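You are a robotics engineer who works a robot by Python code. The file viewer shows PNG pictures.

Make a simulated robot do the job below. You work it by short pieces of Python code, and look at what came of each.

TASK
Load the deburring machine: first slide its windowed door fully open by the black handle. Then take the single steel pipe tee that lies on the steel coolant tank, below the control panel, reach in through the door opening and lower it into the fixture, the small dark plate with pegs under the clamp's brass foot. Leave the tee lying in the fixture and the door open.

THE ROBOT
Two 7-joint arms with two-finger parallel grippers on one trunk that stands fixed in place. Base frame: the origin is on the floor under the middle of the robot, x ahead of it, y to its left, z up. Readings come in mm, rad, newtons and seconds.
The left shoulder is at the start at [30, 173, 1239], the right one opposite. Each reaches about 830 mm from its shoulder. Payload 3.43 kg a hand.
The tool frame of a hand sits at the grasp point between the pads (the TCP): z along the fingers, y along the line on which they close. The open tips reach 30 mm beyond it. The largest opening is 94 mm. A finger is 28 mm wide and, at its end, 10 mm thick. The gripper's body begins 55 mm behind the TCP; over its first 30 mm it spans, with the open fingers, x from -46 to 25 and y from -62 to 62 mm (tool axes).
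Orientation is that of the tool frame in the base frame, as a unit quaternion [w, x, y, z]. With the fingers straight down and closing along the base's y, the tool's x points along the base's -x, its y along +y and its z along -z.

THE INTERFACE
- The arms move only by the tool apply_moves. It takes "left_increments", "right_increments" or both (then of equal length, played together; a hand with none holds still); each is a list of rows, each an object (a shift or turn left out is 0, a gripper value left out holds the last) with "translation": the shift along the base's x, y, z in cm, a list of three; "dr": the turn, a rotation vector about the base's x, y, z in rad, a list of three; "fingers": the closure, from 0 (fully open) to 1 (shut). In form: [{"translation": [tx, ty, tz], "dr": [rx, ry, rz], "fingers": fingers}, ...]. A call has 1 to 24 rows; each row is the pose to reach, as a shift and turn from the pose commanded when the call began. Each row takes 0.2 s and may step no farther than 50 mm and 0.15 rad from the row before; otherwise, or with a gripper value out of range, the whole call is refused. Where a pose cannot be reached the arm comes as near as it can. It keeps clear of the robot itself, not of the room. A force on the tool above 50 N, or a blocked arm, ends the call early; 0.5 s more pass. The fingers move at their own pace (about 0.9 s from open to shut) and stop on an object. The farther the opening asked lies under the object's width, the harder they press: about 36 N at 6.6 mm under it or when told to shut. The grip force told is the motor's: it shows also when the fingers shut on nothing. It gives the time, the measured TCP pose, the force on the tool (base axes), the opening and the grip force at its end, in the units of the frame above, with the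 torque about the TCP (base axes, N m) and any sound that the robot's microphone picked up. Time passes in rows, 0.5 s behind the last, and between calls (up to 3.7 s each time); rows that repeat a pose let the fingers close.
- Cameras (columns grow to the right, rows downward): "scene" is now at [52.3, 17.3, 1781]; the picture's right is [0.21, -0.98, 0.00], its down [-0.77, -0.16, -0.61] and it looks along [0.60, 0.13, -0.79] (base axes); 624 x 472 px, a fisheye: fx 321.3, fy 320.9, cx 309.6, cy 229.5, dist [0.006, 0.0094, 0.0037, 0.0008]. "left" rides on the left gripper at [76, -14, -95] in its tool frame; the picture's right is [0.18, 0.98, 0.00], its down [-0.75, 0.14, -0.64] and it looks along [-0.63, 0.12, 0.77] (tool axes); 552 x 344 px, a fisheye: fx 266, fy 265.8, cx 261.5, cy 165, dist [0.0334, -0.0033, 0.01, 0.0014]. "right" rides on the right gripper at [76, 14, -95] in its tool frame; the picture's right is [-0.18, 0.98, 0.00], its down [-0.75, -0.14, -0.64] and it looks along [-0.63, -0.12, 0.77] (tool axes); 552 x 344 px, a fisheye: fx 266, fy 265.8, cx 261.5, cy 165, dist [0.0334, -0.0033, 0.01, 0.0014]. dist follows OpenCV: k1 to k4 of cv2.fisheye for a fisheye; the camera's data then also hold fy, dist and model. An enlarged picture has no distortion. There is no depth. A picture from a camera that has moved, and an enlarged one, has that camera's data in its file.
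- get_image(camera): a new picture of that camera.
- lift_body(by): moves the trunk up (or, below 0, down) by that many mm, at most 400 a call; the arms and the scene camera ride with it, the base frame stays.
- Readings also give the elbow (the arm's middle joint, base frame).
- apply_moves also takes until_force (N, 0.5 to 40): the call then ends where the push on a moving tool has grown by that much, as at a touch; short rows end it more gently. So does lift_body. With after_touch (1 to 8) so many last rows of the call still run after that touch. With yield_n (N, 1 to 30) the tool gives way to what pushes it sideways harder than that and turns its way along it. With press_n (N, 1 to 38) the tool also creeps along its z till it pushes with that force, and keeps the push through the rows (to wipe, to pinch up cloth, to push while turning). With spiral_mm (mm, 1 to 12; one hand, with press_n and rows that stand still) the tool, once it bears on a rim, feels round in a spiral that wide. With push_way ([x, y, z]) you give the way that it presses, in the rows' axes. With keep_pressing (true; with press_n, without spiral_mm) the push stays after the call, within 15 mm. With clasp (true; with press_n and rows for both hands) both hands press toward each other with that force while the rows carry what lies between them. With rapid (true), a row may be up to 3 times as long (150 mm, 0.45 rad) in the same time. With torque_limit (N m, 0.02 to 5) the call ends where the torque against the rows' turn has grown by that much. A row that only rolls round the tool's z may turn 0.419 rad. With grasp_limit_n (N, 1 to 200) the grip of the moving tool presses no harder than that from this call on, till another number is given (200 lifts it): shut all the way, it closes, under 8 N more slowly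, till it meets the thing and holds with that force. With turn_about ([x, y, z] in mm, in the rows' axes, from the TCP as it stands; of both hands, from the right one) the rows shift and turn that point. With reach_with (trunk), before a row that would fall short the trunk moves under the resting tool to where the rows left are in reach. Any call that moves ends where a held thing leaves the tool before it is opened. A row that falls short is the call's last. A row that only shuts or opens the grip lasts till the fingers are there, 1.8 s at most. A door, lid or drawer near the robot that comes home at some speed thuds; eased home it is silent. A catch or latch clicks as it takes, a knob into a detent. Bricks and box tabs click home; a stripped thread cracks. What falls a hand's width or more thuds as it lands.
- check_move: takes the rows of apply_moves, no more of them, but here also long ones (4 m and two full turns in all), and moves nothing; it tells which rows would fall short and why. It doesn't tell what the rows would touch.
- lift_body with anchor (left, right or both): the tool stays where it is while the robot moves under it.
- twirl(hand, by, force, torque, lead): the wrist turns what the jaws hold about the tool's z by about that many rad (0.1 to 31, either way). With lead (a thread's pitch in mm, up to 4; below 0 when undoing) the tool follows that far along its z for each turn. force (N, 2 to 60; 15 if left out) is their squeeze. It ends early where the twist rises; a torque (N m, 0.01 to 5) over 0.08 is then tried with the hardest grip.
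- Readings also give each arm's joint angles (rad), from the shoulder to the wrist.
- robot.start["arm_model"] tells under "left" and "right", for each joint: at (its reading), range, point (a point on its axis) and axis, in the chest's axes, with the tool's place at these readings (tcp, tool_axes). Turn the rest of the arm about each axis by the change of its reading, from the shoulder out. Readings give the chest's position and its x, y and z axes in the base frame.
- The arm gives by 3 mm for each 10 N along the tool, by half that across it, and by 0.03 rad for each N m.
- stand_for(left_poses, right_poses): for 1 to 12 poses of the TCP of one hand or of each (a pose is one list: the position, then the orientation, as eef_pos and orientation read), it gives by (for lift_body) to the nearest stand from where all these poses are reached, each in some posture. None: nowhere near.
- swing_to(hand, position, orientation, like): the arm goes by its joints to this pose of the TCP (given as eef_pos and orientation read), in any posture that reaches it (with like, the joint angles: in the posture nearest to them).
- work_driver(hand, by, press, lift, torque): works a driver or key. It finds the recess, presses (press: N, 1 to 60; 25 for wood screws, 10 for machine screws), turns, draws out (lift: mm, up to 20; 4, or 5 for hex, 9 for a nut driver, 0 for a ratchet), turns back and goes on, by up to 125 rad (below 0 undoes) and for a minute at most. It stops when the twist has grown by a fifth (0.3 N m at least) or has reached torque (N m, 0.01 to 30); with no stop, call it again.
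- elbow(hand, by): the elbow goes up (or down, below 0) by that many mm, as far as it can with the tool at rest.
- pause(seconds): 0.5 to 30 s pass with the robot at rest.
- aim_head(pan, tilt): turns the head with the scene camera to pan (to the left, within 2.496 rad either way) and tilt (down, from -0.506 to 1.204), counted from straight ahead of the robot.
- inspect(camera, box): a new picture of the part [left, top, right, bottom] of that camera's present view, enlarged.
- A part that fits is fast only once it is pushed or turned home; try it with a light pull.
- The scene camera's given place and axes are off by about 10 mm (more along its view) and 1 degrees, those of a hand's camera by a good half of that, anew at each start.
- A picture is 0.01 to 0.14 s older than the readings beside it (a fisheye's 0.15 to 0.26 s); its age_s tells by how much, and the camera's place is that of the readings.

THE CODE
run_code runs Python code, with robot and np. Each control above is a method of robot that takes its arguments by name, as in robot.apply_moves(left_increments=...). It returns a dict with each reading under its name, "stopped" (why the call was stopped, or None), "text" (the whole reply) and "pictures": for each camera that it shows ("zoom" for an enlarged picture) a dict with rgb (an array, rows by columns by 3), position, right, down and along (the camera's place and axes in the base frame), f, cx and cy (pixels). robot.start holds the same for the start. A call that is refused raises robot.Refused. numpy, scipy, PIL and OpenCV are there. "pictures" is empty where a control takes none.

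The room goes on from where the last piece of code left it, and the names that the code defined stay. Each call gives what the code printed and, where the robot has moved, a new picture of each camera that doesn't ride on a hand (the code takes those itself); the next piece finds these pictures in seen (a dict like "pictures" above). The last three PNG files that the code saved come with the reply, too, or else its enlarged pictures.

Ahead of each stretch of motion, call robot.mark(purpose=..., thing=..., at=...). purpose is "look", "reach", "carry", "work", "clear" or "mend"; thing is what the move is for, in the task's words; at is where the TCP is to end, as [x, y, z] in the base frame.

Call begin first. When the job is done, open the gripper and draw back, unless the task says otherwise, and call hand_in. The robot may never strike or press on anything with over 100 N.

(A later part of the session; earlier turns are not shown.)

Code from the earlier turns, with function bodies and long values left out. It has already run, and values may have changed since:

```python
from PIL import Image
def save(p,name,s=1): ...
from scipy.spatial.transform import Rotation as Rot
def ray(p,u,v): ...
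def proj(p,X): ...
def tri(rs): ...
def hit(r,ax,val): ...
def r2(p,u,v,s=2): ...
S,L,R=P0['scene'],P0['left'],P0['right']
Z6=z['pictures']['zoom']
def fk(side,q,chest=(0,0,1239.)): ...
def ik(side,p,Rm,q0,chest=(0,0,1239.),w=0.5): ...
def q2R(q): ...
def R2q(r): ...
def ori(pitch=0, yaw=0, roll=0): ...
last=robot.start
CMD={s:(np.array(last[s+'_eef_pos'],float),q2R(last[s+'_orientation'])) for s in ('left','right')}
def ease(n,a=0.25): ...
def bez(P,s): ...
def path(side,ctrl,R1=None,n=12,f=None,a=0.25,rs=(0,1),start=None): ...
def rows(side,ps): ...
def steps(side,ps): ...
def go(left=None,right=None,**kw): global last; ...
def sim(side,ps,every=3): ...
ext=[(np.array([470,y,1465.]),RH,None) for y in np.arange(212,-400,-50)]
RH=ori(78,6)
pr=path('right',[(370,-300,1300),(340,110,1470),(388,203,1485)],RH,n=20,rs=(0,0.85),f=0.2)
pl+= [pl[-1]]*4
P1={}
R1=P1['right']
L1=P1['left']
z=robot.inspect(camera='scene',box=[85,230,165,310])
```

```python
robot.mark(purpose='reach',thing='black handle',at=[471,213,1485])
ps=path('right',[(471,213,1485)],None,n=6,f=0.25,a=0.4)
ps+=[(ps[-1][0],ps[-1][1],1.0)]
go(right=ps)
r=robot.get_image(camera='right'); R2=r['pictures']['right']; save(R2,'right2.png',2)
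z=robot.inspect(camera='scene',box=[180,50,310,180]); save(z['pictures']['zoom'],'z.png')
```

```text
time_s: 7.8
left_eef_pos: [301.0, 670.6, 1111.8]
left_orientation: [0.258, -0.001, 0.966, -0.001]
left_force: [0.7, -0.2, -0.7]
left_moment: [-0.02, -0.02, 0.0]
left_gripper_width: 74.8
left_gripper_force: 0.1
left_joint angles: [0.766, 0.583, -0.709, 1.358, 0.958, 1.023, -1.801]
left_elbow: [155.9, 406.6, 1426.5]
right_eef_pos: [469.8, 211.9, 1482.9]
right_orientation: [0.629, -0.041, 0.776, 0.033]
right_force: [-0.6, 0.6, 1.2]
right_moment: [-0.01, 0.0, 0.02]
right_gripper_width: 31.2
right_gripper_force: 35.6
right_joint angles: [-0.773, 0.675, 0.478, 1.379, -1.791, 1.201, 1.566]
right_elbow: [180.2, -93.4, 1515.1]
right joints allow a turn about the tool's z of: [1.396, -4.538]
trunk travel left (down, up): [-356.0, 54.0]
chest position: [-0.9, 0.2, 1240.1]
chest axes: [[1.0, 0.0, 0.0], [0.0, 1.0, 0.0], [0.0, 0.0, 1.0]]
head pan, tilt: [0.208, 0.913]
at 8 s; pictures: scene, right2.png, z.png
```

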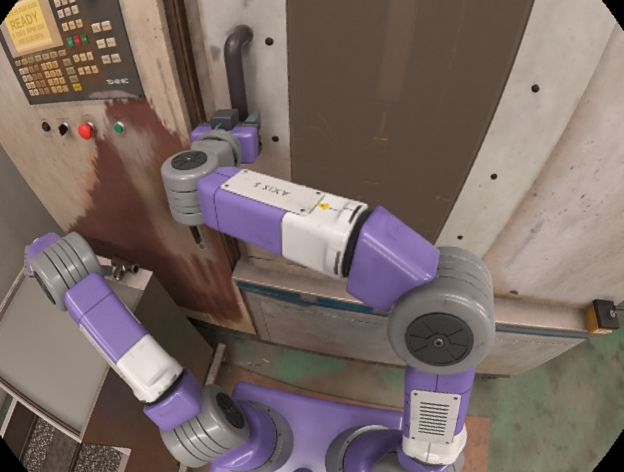

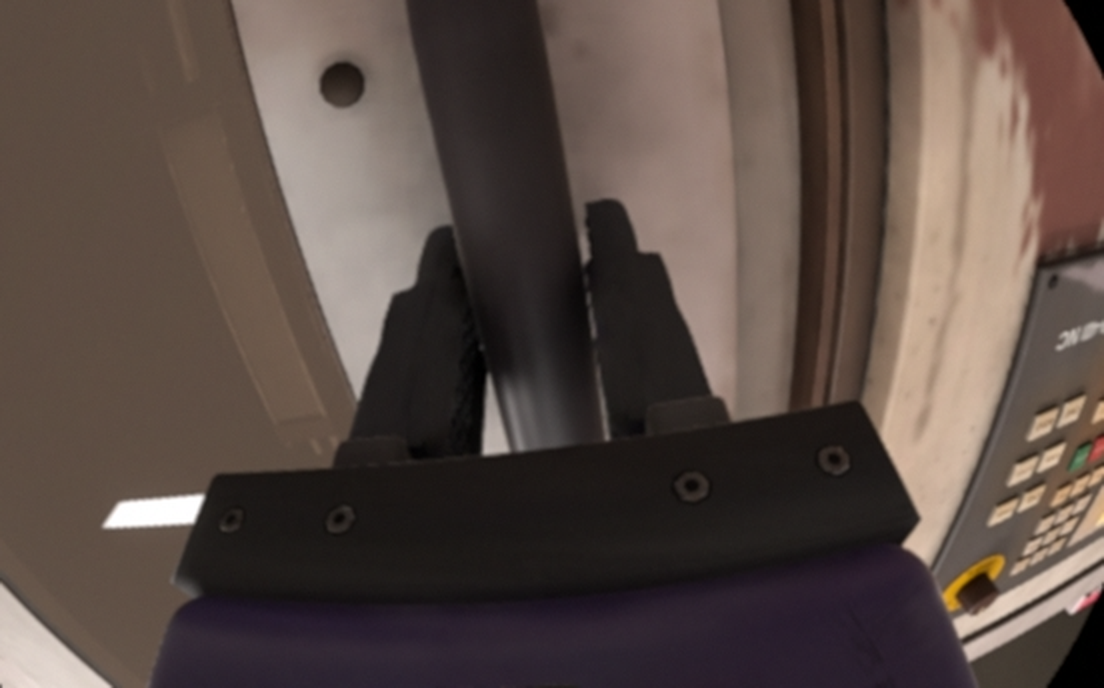

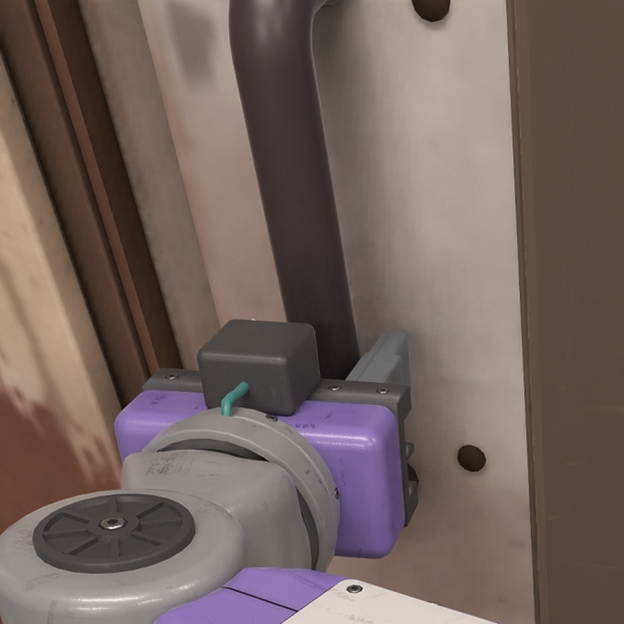

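```python
print('r2',tri([r2(R1,413,77),r2(R2,342,84)]))
for x in (460,470,480,490):
    print(x,[hit(r2(R2,u,v),0,x).round(1) for u,v in [(424,100),(557,100),(448,200),(574,200),(510,440),(603,430)]])
z=robot.inspect(camera='scene',box=[544,275,624,355]); ZS=z['pictures']['zoom']
for uv in [(1172,618),(1180,667),(1065,655),(465,555)]: print(hit(r2(S,*uv),2,950))
ext=[(np.array([471,y,1485.]),RH,None) for y in np.arange(200,-400,-30)]
print(robot.check_move(right_increments=rows('right',ext))['text']); sim('right',ext)
```

```text
r2 (array([ 527.931,  171.203, 1420.851]), [0.4, 0.4])
460 [array([ 460. ,  203. , 1431.3]), array([ 460. ,  226.7, 1436.1]), array([ 460. ,  203.2, 1450.8]), array([ 460. ,  226.9, 1455.5]), array([ 460. ,  203.8, 1509.7]), array([ 460. ,  226.3, 1512. ])]
470 [array([ 470. ,  201.8, 1431.5]), array([ 470. ,  227.9, 1436.7]), array([ 470. ,  202. , 1452.9]), array([ 470. ,  228.1, 1458.1]), array([ 470. ,  202.7, 1517.7]), array([ 470. ,  227.4, 1520.2])]
480 [array([ 480. ,  200.6, 1431.6]), array([ 480. ,  229.1, 1437.3]), array([ 480. ,  200.8, 1455. ]), array([ 480. ,  229.2, 1460.7]), array([ 480. ,  201.6, 1525.7]), array([ 480. ,  228.5, 1528.5])]
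490 [array([ 490. ,  199.4, 1431.8]), array([ 490. ,  230.2, 1438. ]), array([ 490. ,  199.6, 1457.1]), array([ 490. ,  230.4, 1463.3]), array([ 490. ,  200.5, 1533.7]), array([ 490. ,  229.7, 1536.7])]
[ 536.135 -877.889  950.   ]
[ 441.522 -872.932  950.   ]
[ 446.616 -611.144  950.   ]
[455.897 339.941 950.   ]
every row is in reach
0 [ 471.  200. 1485.] [-0.75  0.64  0.48  1.43 -1.79  1.18  1.58] 0.0 elbow [ 177. -105. 1520.] wrist [ 272.  179. 1528.]
3 [ 471.  110. 1485.] [-0.59  0.38  0.47  1.72 -1.77  1.05  1.64] 0.0 elbow [ 144. -182. 1543.] wrist [ 272.   89. 1528.]
6 [ 471.   20. 1485.] [-0.44  0.13  0.41  1.92 -1.75  0.83  1.64] 0.0 elbow [  91. -239. 1552.] wrist [ 272.   -1. 1528.]
9 [ 471.  -70. 1485.] [-0.32 -0.08  0.29  2.04 -1.74  0.57  1.59] 0.0 elbow [  34. -273. 1549.] wrist [ 272.  -91. 1528.]
12 [ 471. -160. 1485.] [-0.22 -0.22  0.12  2.08 -1.68  0.29  1.43] 0.0 elbow [  -8. -288. 1541.] wrist [ 272. -181. 1528.]
15 [ 471. -250. 1485.] [-0.48 -0.31 -0.34  2.03 -1.21  0.16  0.78] 0.0 elbow [ -24. -320. 1524.] wrist [ 272. -271. 1528.]
18 [ 471. -340. 1485.] [-1.   -0.5  -0.85  1.89 -0.98  0.32  0.28] 0.0 elbow [ -21. -394. 1473.] wrist [ 272. -361. 1528.]
19 [ 471. -370. 1485.] [-1.1  -0.58 -0.92  1.83 -0.96  0.39  0.16] 0.0 elbow [ -18. -414. 1452.] wrist [ 272. -391. 1528.]
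at 8 s; pictures: scene, 026_zoom.png
```

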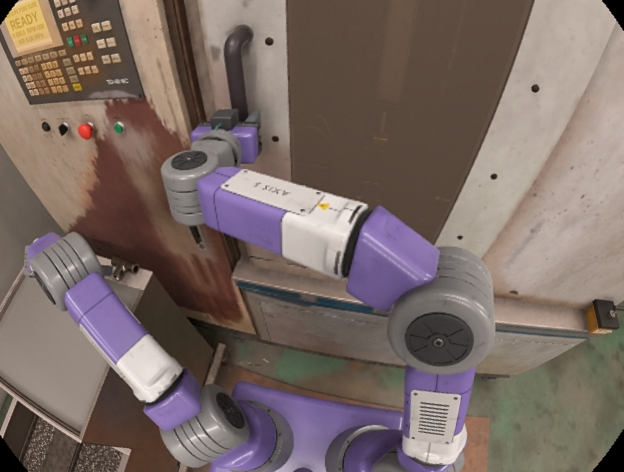

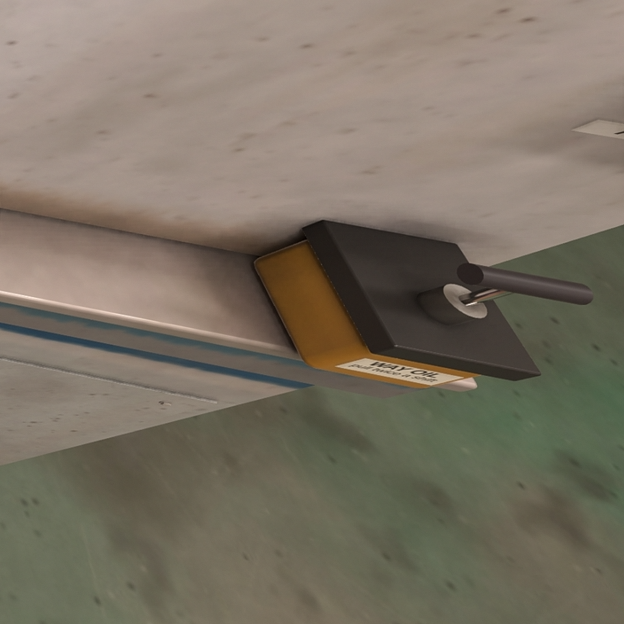

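```python
robot.mark(purpose='work',thing='windowed door by the black handle',at=[471,-117,1485])
ps=path('right',[(471,-117,1485)],None,n=18,a=0.3)
print(steps('right',ps))
go(right=ps,yield_n=10)
P2={}
for c in ['scene','right']:
    r=robot.get_image(camera=c); P2[c]=r['pictures'][c]; save(P2[c],c+'3.png',2)
```

```text
(np.float64(25.86757990867579), 0.0)
time_s: 11.6
left_eef_pos: [301.4, 674.2, 1108.3]
left_orientation: [0.258, 0.001, 0.966, -0.003]
left_force: [0.3, -0.4, -0.4]
left_moment: [0.0, 0.0, 0.01]
left_gripper_width: 74.8
left_gripper_force: 0.0
left_joint angles: [0.766, 0.583, -0.709, 1.358, 0.958, 1.023, -1.801]
left_elbow: [155.9, 406.6, 1426.5]
right_eef_pos: [469.2, -99.4, 1483.6]
right_orientation: [0.627, -0.058, 0.776, 0.044]
right_force: [-2.3, 21.0, -4.8]
right_moment: [0.05, 0.17, 0.23]
right_gripper_width: 31.1
right_gripper_force: 35.8
right_joint angles: [-0.255, -0.159, 0.23, 2.07, -1.707, 0.401, 1.508]
right_elbow: [11.5, -280.2, 1545.7]
right joints allow a turn about the tool's z of: [1.396, -4.538]
trunk travel left (down, up): [-356.0, 54.0]
chest position: [-1.0, 3.9, 1240.0]
chest axes: [[1.0, 0.0, 0.0002], [0.0, 1.0, -0.0035], [-0.0002, 0.0035, 1.0]]
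head pan, tilt: [0.208, 0.913]
at 12 s; pictures: scene, scene3.png, right3.png
```

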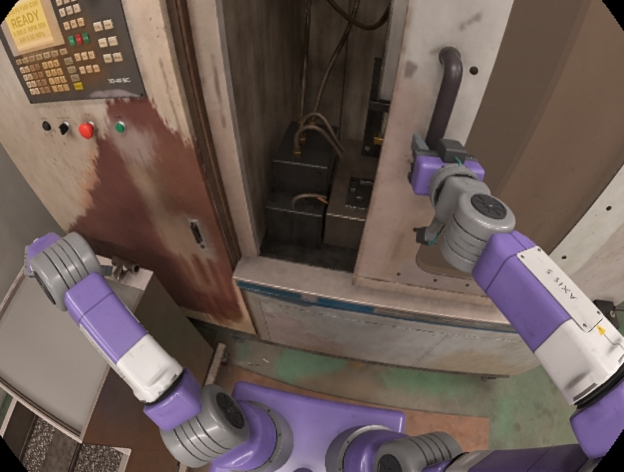

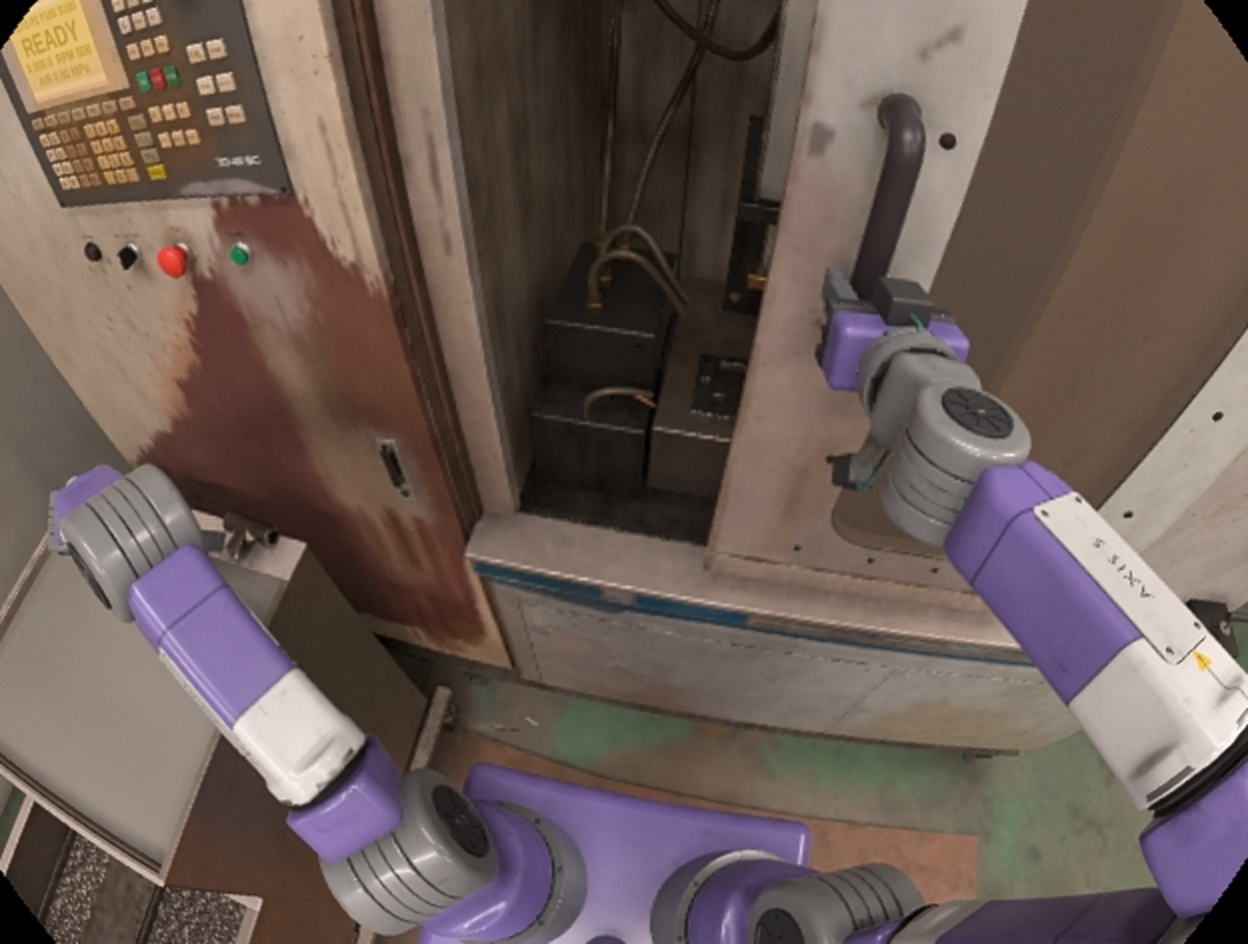

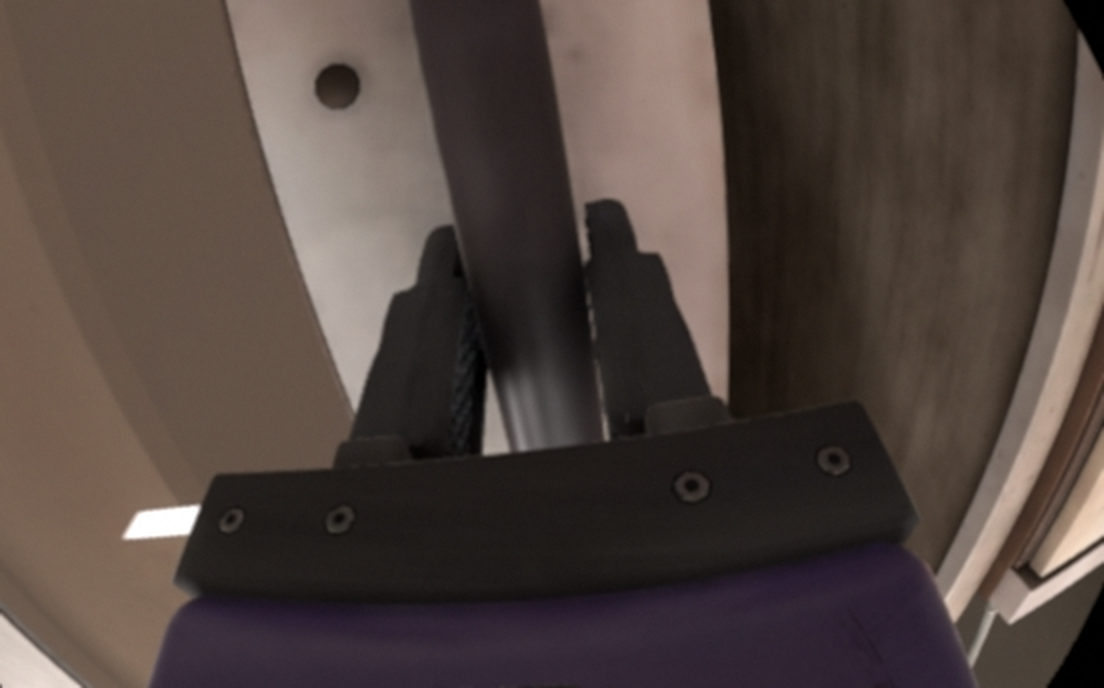

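```python
robot.mark(purpose='work',thing='windowed door by the black handle',at=[470,-260,1484])
p=CMD['right'][0]
ps=path('right',[p+[0,-160,0]],None,n=11,a=0.3)
r=go(right=ps,yield_n=10)
if not r['stopped'] and r['right_force'][1]<30:
    p=CMD['right'][0]
    robot.mark(purpose='work',thing='windowed door by the black handle',at=[470,-360,1484])
    ps=[(p+[0,-5.5*(i+1),0],CMD['right'][1],None) for i in range(24)]
    r=go(right=ps,until_force=14)
```

```text
time_s: 14.2
left_eef_pos: [299.1, 674.0, 1107.0]
left_orientation: [0.258, 0.0, 0.966, -0.004]
left_force: [0.2, 0.7, 0.2]
left_moment: [0.01, 0.0, 0.0]
left_gripper_width: 74.8
left_gripper_force: 0.0
left_joint angles: [0.766, 0.583, -0.707, 1.358, 0.958, 1.023, -1.801]
left_elbow: [155.9, 406.6, 1426.5]
right_eef_pos: [470.0, -255.1, 1484.6]
right_orientation: [0.626, -0.056, 0.777, 0.04]
right_force: [-7.2, 28.7, -7.3]
right_moment: [-0.02, -0.02, 0.29]
right_gripper_width: 31.3
right_gripper_force: 36.2
right_joint angles: [-0.625, -0.34, -0.489, 2.011, -0.995, 0.169, 0.501]
right_elbow: [-20.8, -335.1, 1514.4]
right joints allow a turn about the tool's z of: [4.538, -3.84]
trunk travel left (down, up): [-356.0, 54.0]
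chest position: [-0.8, 5.6, 1239.1]
chest axes: [[1.0, 0.0, 0.0008], [0.0, 1.0, -0.005], [-0.0008, 0.005, 1.0]]
head pan, tilt: [0.208, 0.913]
time_s: 15.4
left_eef_pos: [299.0, 674.3, 1108.2]
left_orientation: [0.258, 0.0, 0.966, -0.003]
left_force: [0.8, 1.0, 0.2]
left_moment: [-0.03, -0.04, 0.0]
left_gripper_width: 74.8
left_gripper_force: 0.0
left_joint angles: [0.768, 0.583, -0.707, 1.358, 0.958, 1.023, -1.803]
left_elbow: [160.8, 407.5, 1421.8]
right_eef_pos: [470.3, -258.4, 1483.4]
right_orientation: [0.627, -0.061, 0.775, 0.047]
right_force: [-3.2, 10.7, 1.4]
right_moment: [-0.03, 0.11, 0.12]
right_gripper_width: 31.2
right_gripper_force: 35.3
right_joint angles: [-0.684, -0.353, -0.536, 2.005, -0.956, 0.178, 0.443]
right_elbow: [-25.1, -342.8, 1509.7]
right joints allow a turn about the tool's z of: [4.538, -3.665]
trunk travel left (down, up): [-356.0, 54.0]
chest position: [-0.8, 4.1, 1238.8]
chest axes: [[1.0, -0.0001, 0.0005], [0.0001, 1.0, -0.0034], [-0.0005, 0.0034, 1.0]]
head pan, tilt: [0.208, 0.913]
stopped in row 4 (right hand): the force on the tool changed by as much as was asked; the commanded pose now lies on the row's line, as far along as the tool got
at 15 s; pictures: scene
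```

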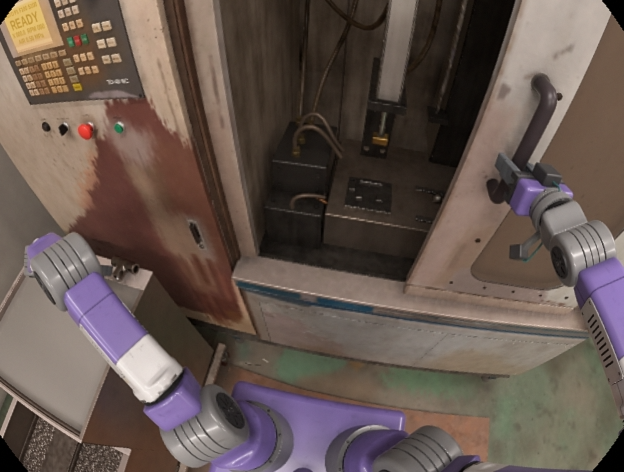

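```python
r=robot.get_image(camera='scene'); S3=r['pictures']['scene']
z=robot.inspect(camera='scene',box=[320,120,420,230]); ZF=z['pictures']['zoom']; save(ZF,'zf.png')
z=robot.inspect(camera='scene',box=[338,165,398,225]); ZF2=z['pictures']['zoom']
r=robot.get_image(camera='right'); R3=r['pictures']['right']; save(R3,'right4.png',2)
robot.mark(purpose='look',thing='windowed door',at=[470,-258,1483])
r=robot.aim_head(pan=-0.75,tilt=0.3); last=r; print(r['text'])
r=robot.get_image(camera='scene'); S4=r['pictures']['scene']; save(S4,'scene4.png',2)
```

```text
time_s: 17.1
left_eef_pos: [300.1, 673.9, 1109.2]
left_orientation: [0.258, -0.001, 0.966, -0.002]
left_force: [0.4, -0.7, -0.2]
left_moment: [0.01, -0.01, 0.03]
left_gripper_width: 74.8
left_gripper_force: 0.1
left_joint angles: [0.768, 0.583, -0.707, 1.358, 0.958, 1.023, -1.801]
left_elbow: [160.8, 407.5, 1421.8]
right_eef_pos: [470.3, -258.4, 1483.4]
right_orientation: [0.627, -0.06, 0.776, 0.046]
right_force: [-3.1, 14.0, 1.2]
right_moment: [0.0, 0.02, -0.25]
right_gripper_width: 31.2
right_gripper_force: 35.8
right_joint angles: [-0.672, -0.349, -0.525, 2.007, -0.962, 0.175, 0.454]
right_elbow: [-23.9, -340.2, 1511.6]
trunk travel left (down, up): [-356.0, 54.0]
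chest position: [0.3, 3.0, 1239.5]
chest axes: [[1.0, 0.0, 0.0006], [0.0, 1.0, -0.0024], [-0.0006, 0.0024, 1.0]]
head pan, tilt: [-0.75, 0.3]
at 17 s; pictures: scene, zf.png, right4.png, scene4.png
```

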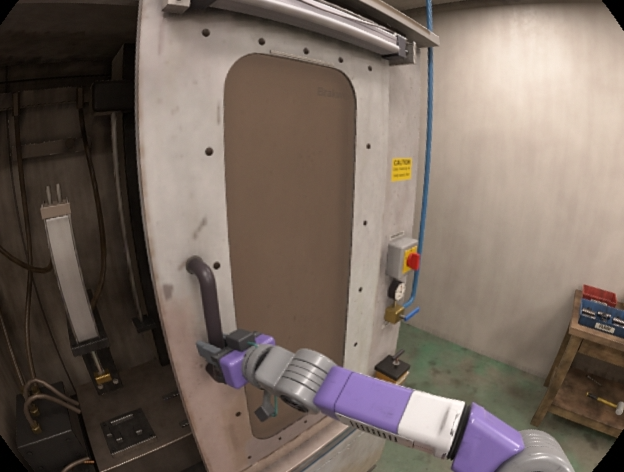

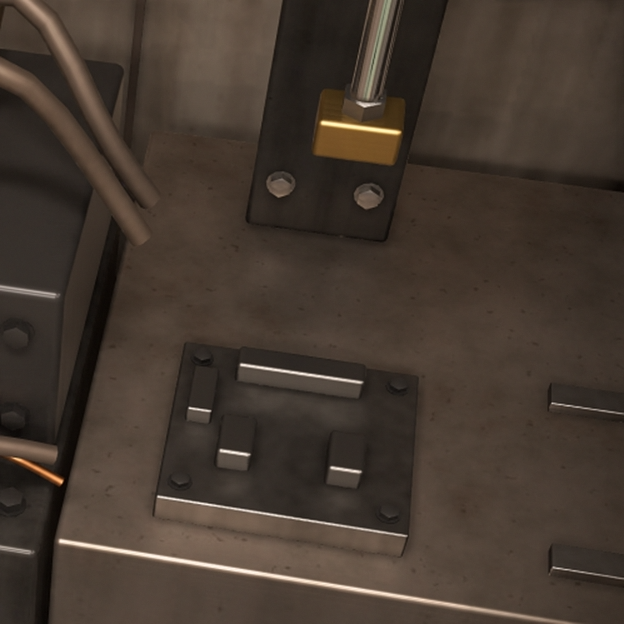

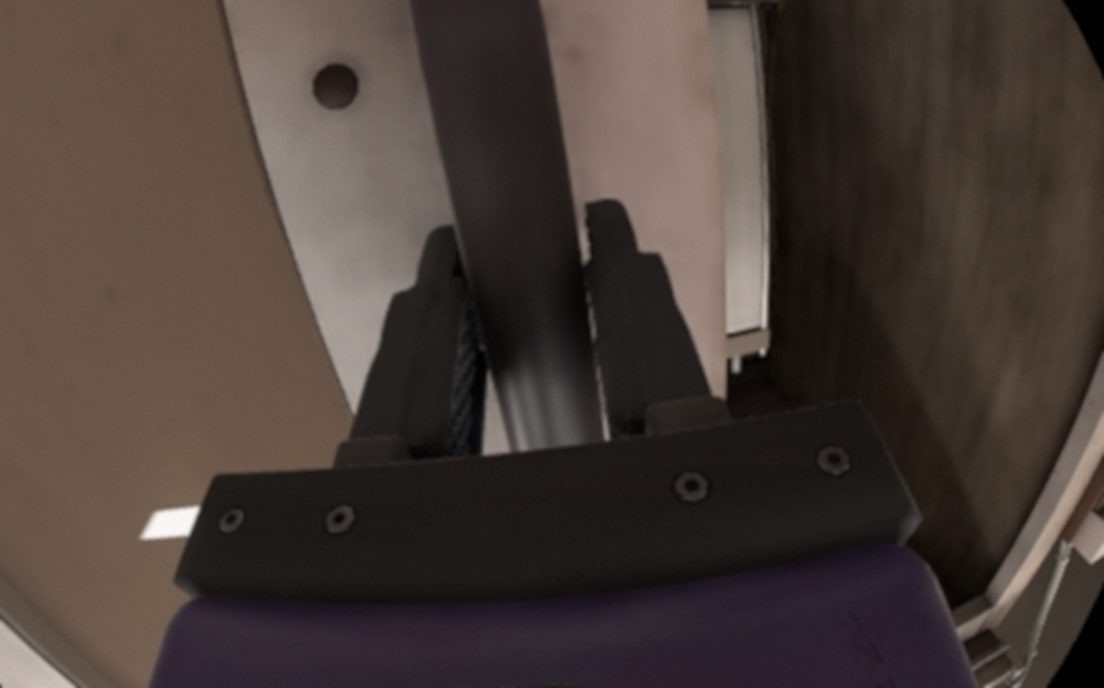

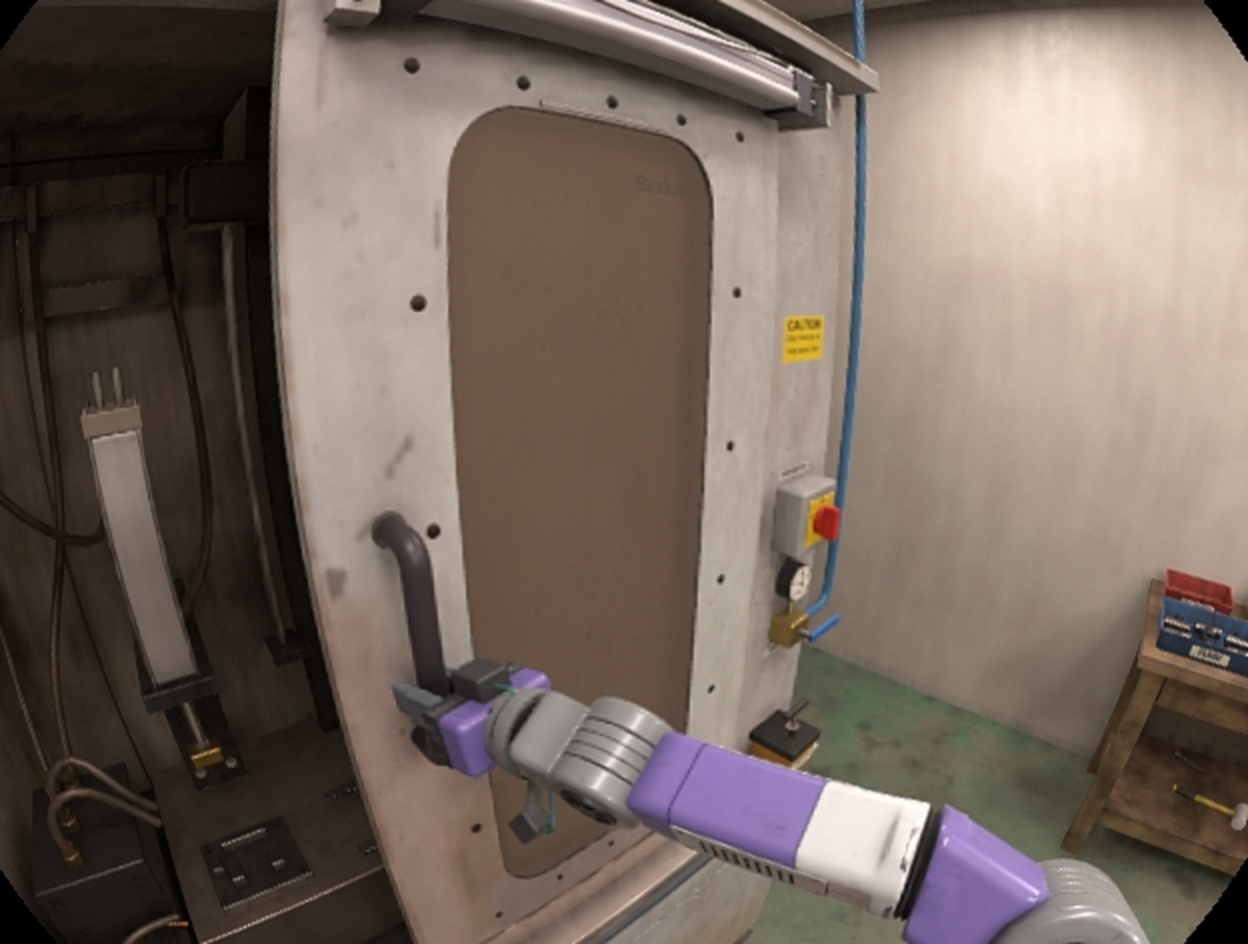

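```python
z=robot.inspect(camera='scene',box=[140,0,250,60]); ZA=z['pictures']['zoom']
z=robot.inspect(camera='scene',box=[340,220,440,400]); ZB=z['pictures']['zoom']
z=robot.inspect(camera='scene',box=[80,350,180,465]); ZF3=z['pictures']['zoom']
for nm,uv,x in [('door r',(770,400),526),('door r',(752,640),526),('door l',(278,200),526),('box',(778,490),550),('oil',(750,738),545),('bracket',(330,22),526),('bracket r',(370,26),526),('cyl cap',(385,25),510),('cyl end',(812,100),490)]:
    print(nm,hit(r2(S4,*uv),0,x))
```

```text
door r [ 526.    -795.936 1668.155]
door r [ 526.    -802.294 1282.727]
door l [ 526.    -182.556 1904.14 ]
box [ 550.    -871.989 1512.594]
oil [ 545.    -866.716 1019.903]
bracket [ 526.    -219.561 2044.529]
bracket r [ 526.    -252.538 2044.894]
cyl cap [ 510.    -258.649 2040.558]
cyl end [ 490.    -827.435 2080.557]
at 17 s; pictures: 043_zoom.png, 044_zoom.png, 045_zoom.png
```

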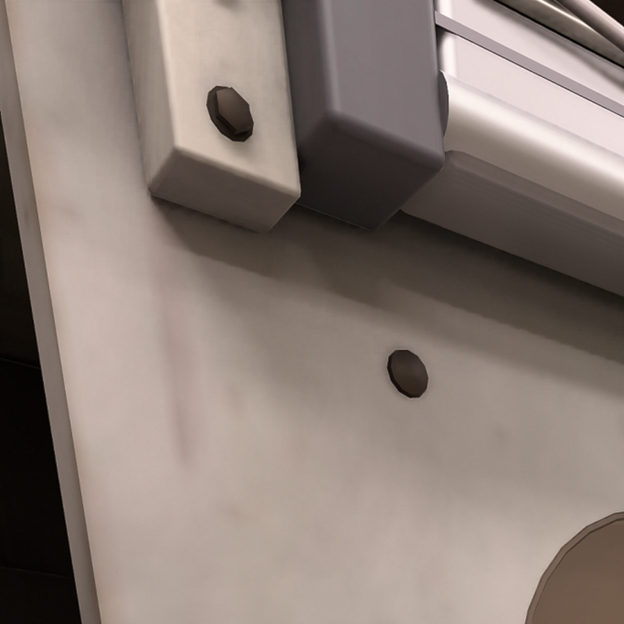

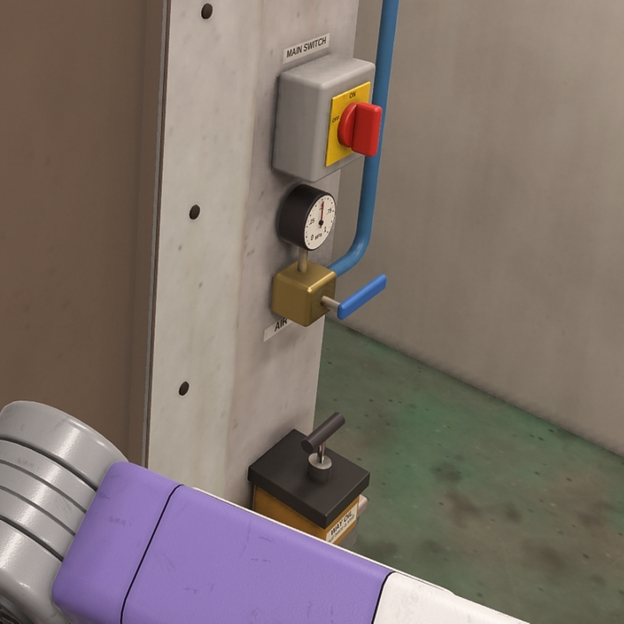

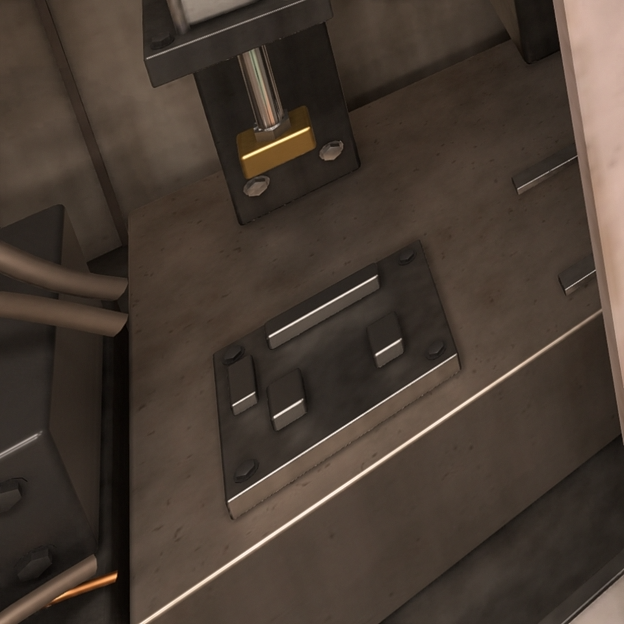

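```python
b1=hit(ray(ZA,268,232),0,527); b0=hit(ray(ZA,150,192),0,527); print('bracket back',b0,b1,'front',hit(ray(ZA,300,194),2,b1[2]),hit(ray(ZA,176,149),2,b0[2]))
for x in (527,520,510,500):
    c=hit(ray(ZA,375,231),0,x); print(x,'cap back right',c,'front right',hit(ray(ZA,444,162),2,c[2]),'front left',hit(ray(ZA,333,113),2,c[2]))
```

```text
bracket back [ 527.    -215.018 2043.829] [ 527.    -248.786 2043.653] front [ 496.711 -248.369 2043.653] [ 496.786 -214.419 2043.829]
527 cap back right [ 527.    -284.374 2054.337] front right [ 471.777 -283.564 2054.337] front left [ 469.791 -249.708 2054.337]
520 cap back right [ 520.    -281.233 2051.233] front right [ 465.584 -280.435 2051.233] front left [ 463.627 -247.074 2051.233]
510 cap back right [ 510.    -276.746 2046.799] front right [ 456.737 -275.964 2046.799] front left [ 454.821 -243.31  2046.799]
500 cap back right [ 500.    -272.259 2042.365] front right [ 447.889 -271.494 2042.365] front left [ 446.015 -239.547 2042.365]
at 17 s; pictures: none, as the robot has not moved
```

```python
p,Rr=CMD['right']
RR=ori(40,28)
ps=[(p+[0,3,0],Rr,0.25),(p+[0,6,0],Rr,0.25),(p+[-2,7,0],Rr,0.25)]
ps+=path('right',[(385,-258,1495),(335,-270,1460),(360,-270,1340)],RR,n=14,rs=(0.28,1),f=0.25,start=(ps[-1][0],Rr))
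print(steps('right',ps)); sim('right',ps,2)
c=robot.check_move(right_increments=rows('right',ps))['text']; print(c)
if 'every row is in reach' in c:
    robot.mark(purpose='clear',thing='black handle',at=[360,-270,1340])
    go(right=ps)
    robot.mark(purpose='look',thing='steel pipe tee and fixture',at=[360,-270,1340])
    last=robot.aim_head(pan=0.208,tilt=0.913)
    P5={}
    for c in ['scene','left','right']:
        r=robot.get_image(camera=c); P5[c]=r['pictures'][c]; save(P5[c],c+'5.png',2)
```

```text
(np.float64(21.533133444096045), 0.0967378038802191)
0 [ 470. -255. 1483.] [-0.66 -0.35 -0.51  2.01 -0.97  0.17  0.46] 0.0 elbow [ -23. -337. 1513.] wrist [ 272. -286. 1526.]
2 [ 468. -251. 1483.] [-0.63 -0.35 -0.47  2.02 -0.98  0.17  0.49] 0.0 elbow [ -25. -334. 1514.] wrist [ 270. -282. 1526.]
4 [ 458. -252. 1485.] [-0.62 -0.38 -0.45  2.04 -0.99  0.19  0.49] 0.0 elbow [ -35. -338. 1510.] wrist [ 259. -283. 1527.]
6 [ 419. -256. 1484.] [-0.59 -0.51 -0.38  2.13 -1.    0.26  0.48] 0.0 elbow [ -70. -350. 1490.] wrist [ 221. -287. 1527.]
8 [ 380. -262. 1468.] [-0.74 -0.66 -0.42  2.15 -0.87  0.52  0.29] 0.0 elbow [ -87. -384. 1454.] wrist [ 190. -302. 1533.]
10 [ 358. -267. 1432.] [-0.84 -0.73 -0.48  2.14 -0.77  0.74  0.11] 0.0 elbow [ -85. -404. 1433.] wrist [ 185. -317. 1530.]
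12 [ 354. -269. 1389.] [-0.91 -0.71 -0.59  2.13 -0.71  0.87 -0.02] 0.0 elbow [ -70. -412. 1431.] wrist [ 204. -327. 1517.]
14 [ 358. -270. 1351.] [-0.99 -0.66 -0.72  2.11 -0.66  0.96 -0.12] 0.0 elbow [ -47. -414. 1439.] wrist [ 234. -331. 1502.]
16 [ 360. -270. 1340.] [-1.01 -0.64 -0.76  2.1  -0.65  0.97 -0.15] 0.0 elbow [ -40. -413. 1443.] wrist [ 244. -332. 1497.]
every row is in reach
time_s: 20.7
left_eef_pos: [300.6, 670.0, 1111.1]
left_orientation: [0.258, 0.0, 0.966, -0.001]
left_force: [0.0, -0.1, 0.1]
left_moment: [-0.01, 0.02, 0.02]
left_gripper_width: 74.8
left_gripper_force: 0.0
left_joint angles: [0.766, 0.581, -0.709, 1.358, 0.958, 1.023, -1.801]
left_elbow: [157.4, 405.8, 1426.7]
right_eef_pos: [360.9, -278.9, 1337.9]
right_orientation: [0.331, -0.224, 0.913, 0.081]
right_force: [-0.1, -0.7, 0.2]
right_moment: [0.03, -0.01, -0.02]
right_gripper_width: 70.4
right_gripper_force: 0.1
right_joint angles: [-1.026, -0.651, -0.777, 2.087, -0.672, 0.99, -0.148]
right_elbow: [-37.7, -420.7, 1438.4]
right joints allow a turn about the tool's z of: [4.887, -3.316]
trunk travel left (down, up): [-356.0, 54.0]
chest position: [-0.7, -0.3, 1238.0]
chest axes: [[1.0, 0.0, 0.0], [0.0, 1.0, 0.0], [0.0, 0.0, 1.0]]
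head pan, tilt: [-0.75, 0.3]
at 22 s; pictures: scene, scene5.png, left5.png, right5.png
```

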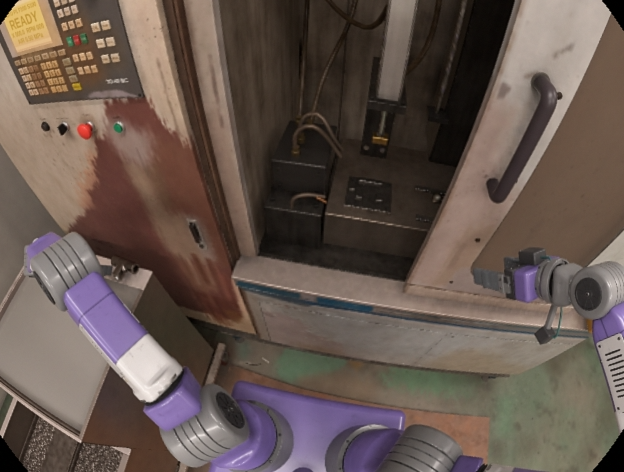

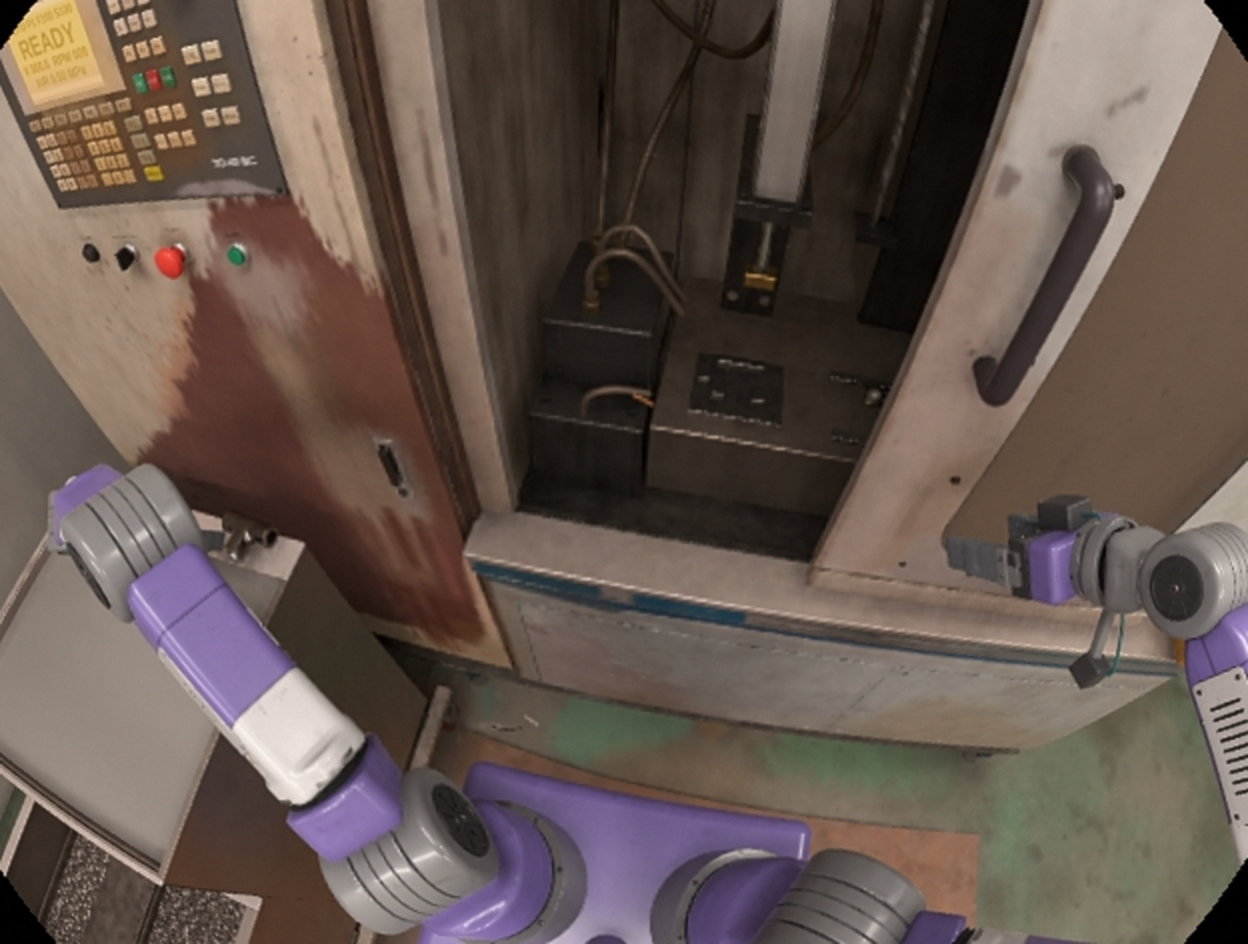

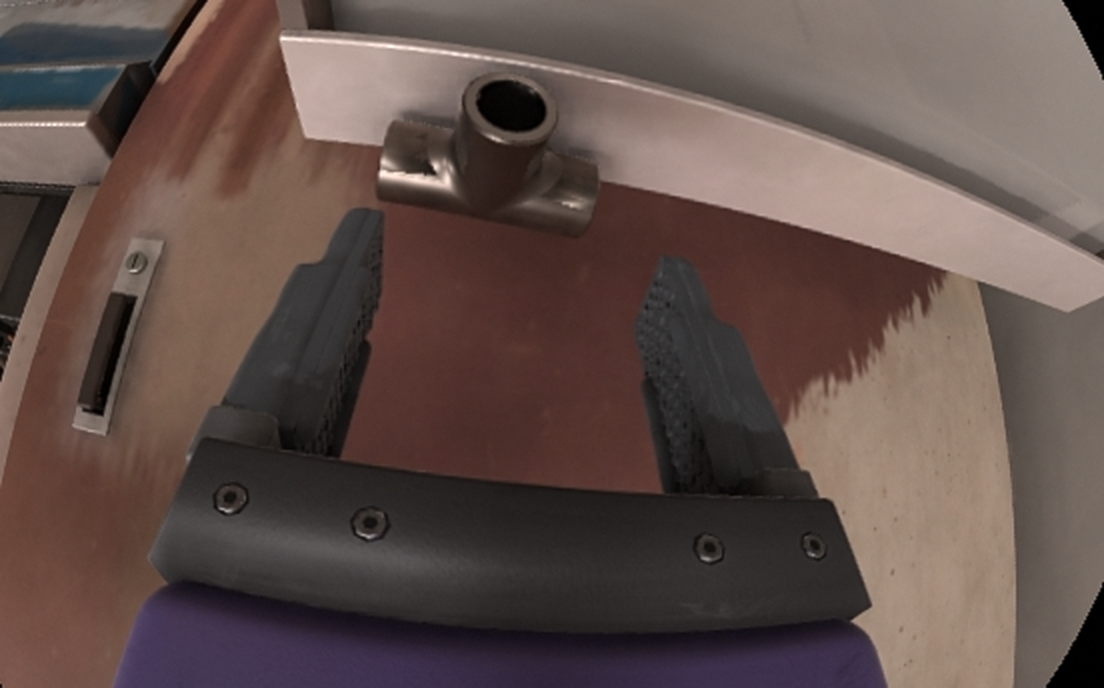

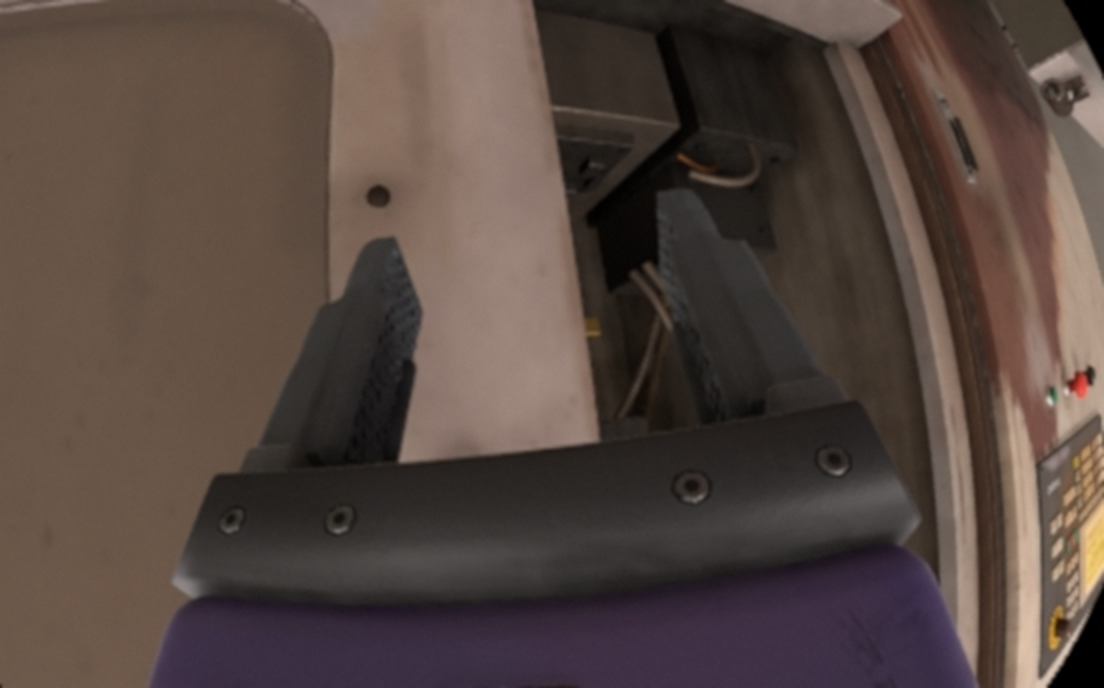

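```python
CMD['right']=(np.array(last['right_eef_pos'],float),q2R(last['right_orientation']))
def zoom(cam,box,name,g=1.0,s=1.5,n=1):
    acc=0
    for _ in range(n):
        z=robot.inspect(camera=cam,box=[int(b) for b in box])['pictures']['zoom']; acc=acc+z['rgb'].astype(float)/n
    z=dict(z); z['rgb']=acc
    a=255*(acc/255)**g
    im=Image.fromarray(a.clip(0,255).astype('uint8')); im=im.resize((int(im.width*s),int(im.height*s)),Image.LANCZOS); im.save(name); return z
ZR5=zoom('right',[265,40,355,130],'a.png',0.55,2,3)
ZS5=zoom('scene',[318,150,398,230],'b.png',0.55,2,3)
ZR6=zoom('right',[270,125,365,220],'c.png',0.55,2,3)
```

```text
at 22 s; pictures: a.png, b.png, c.png
```

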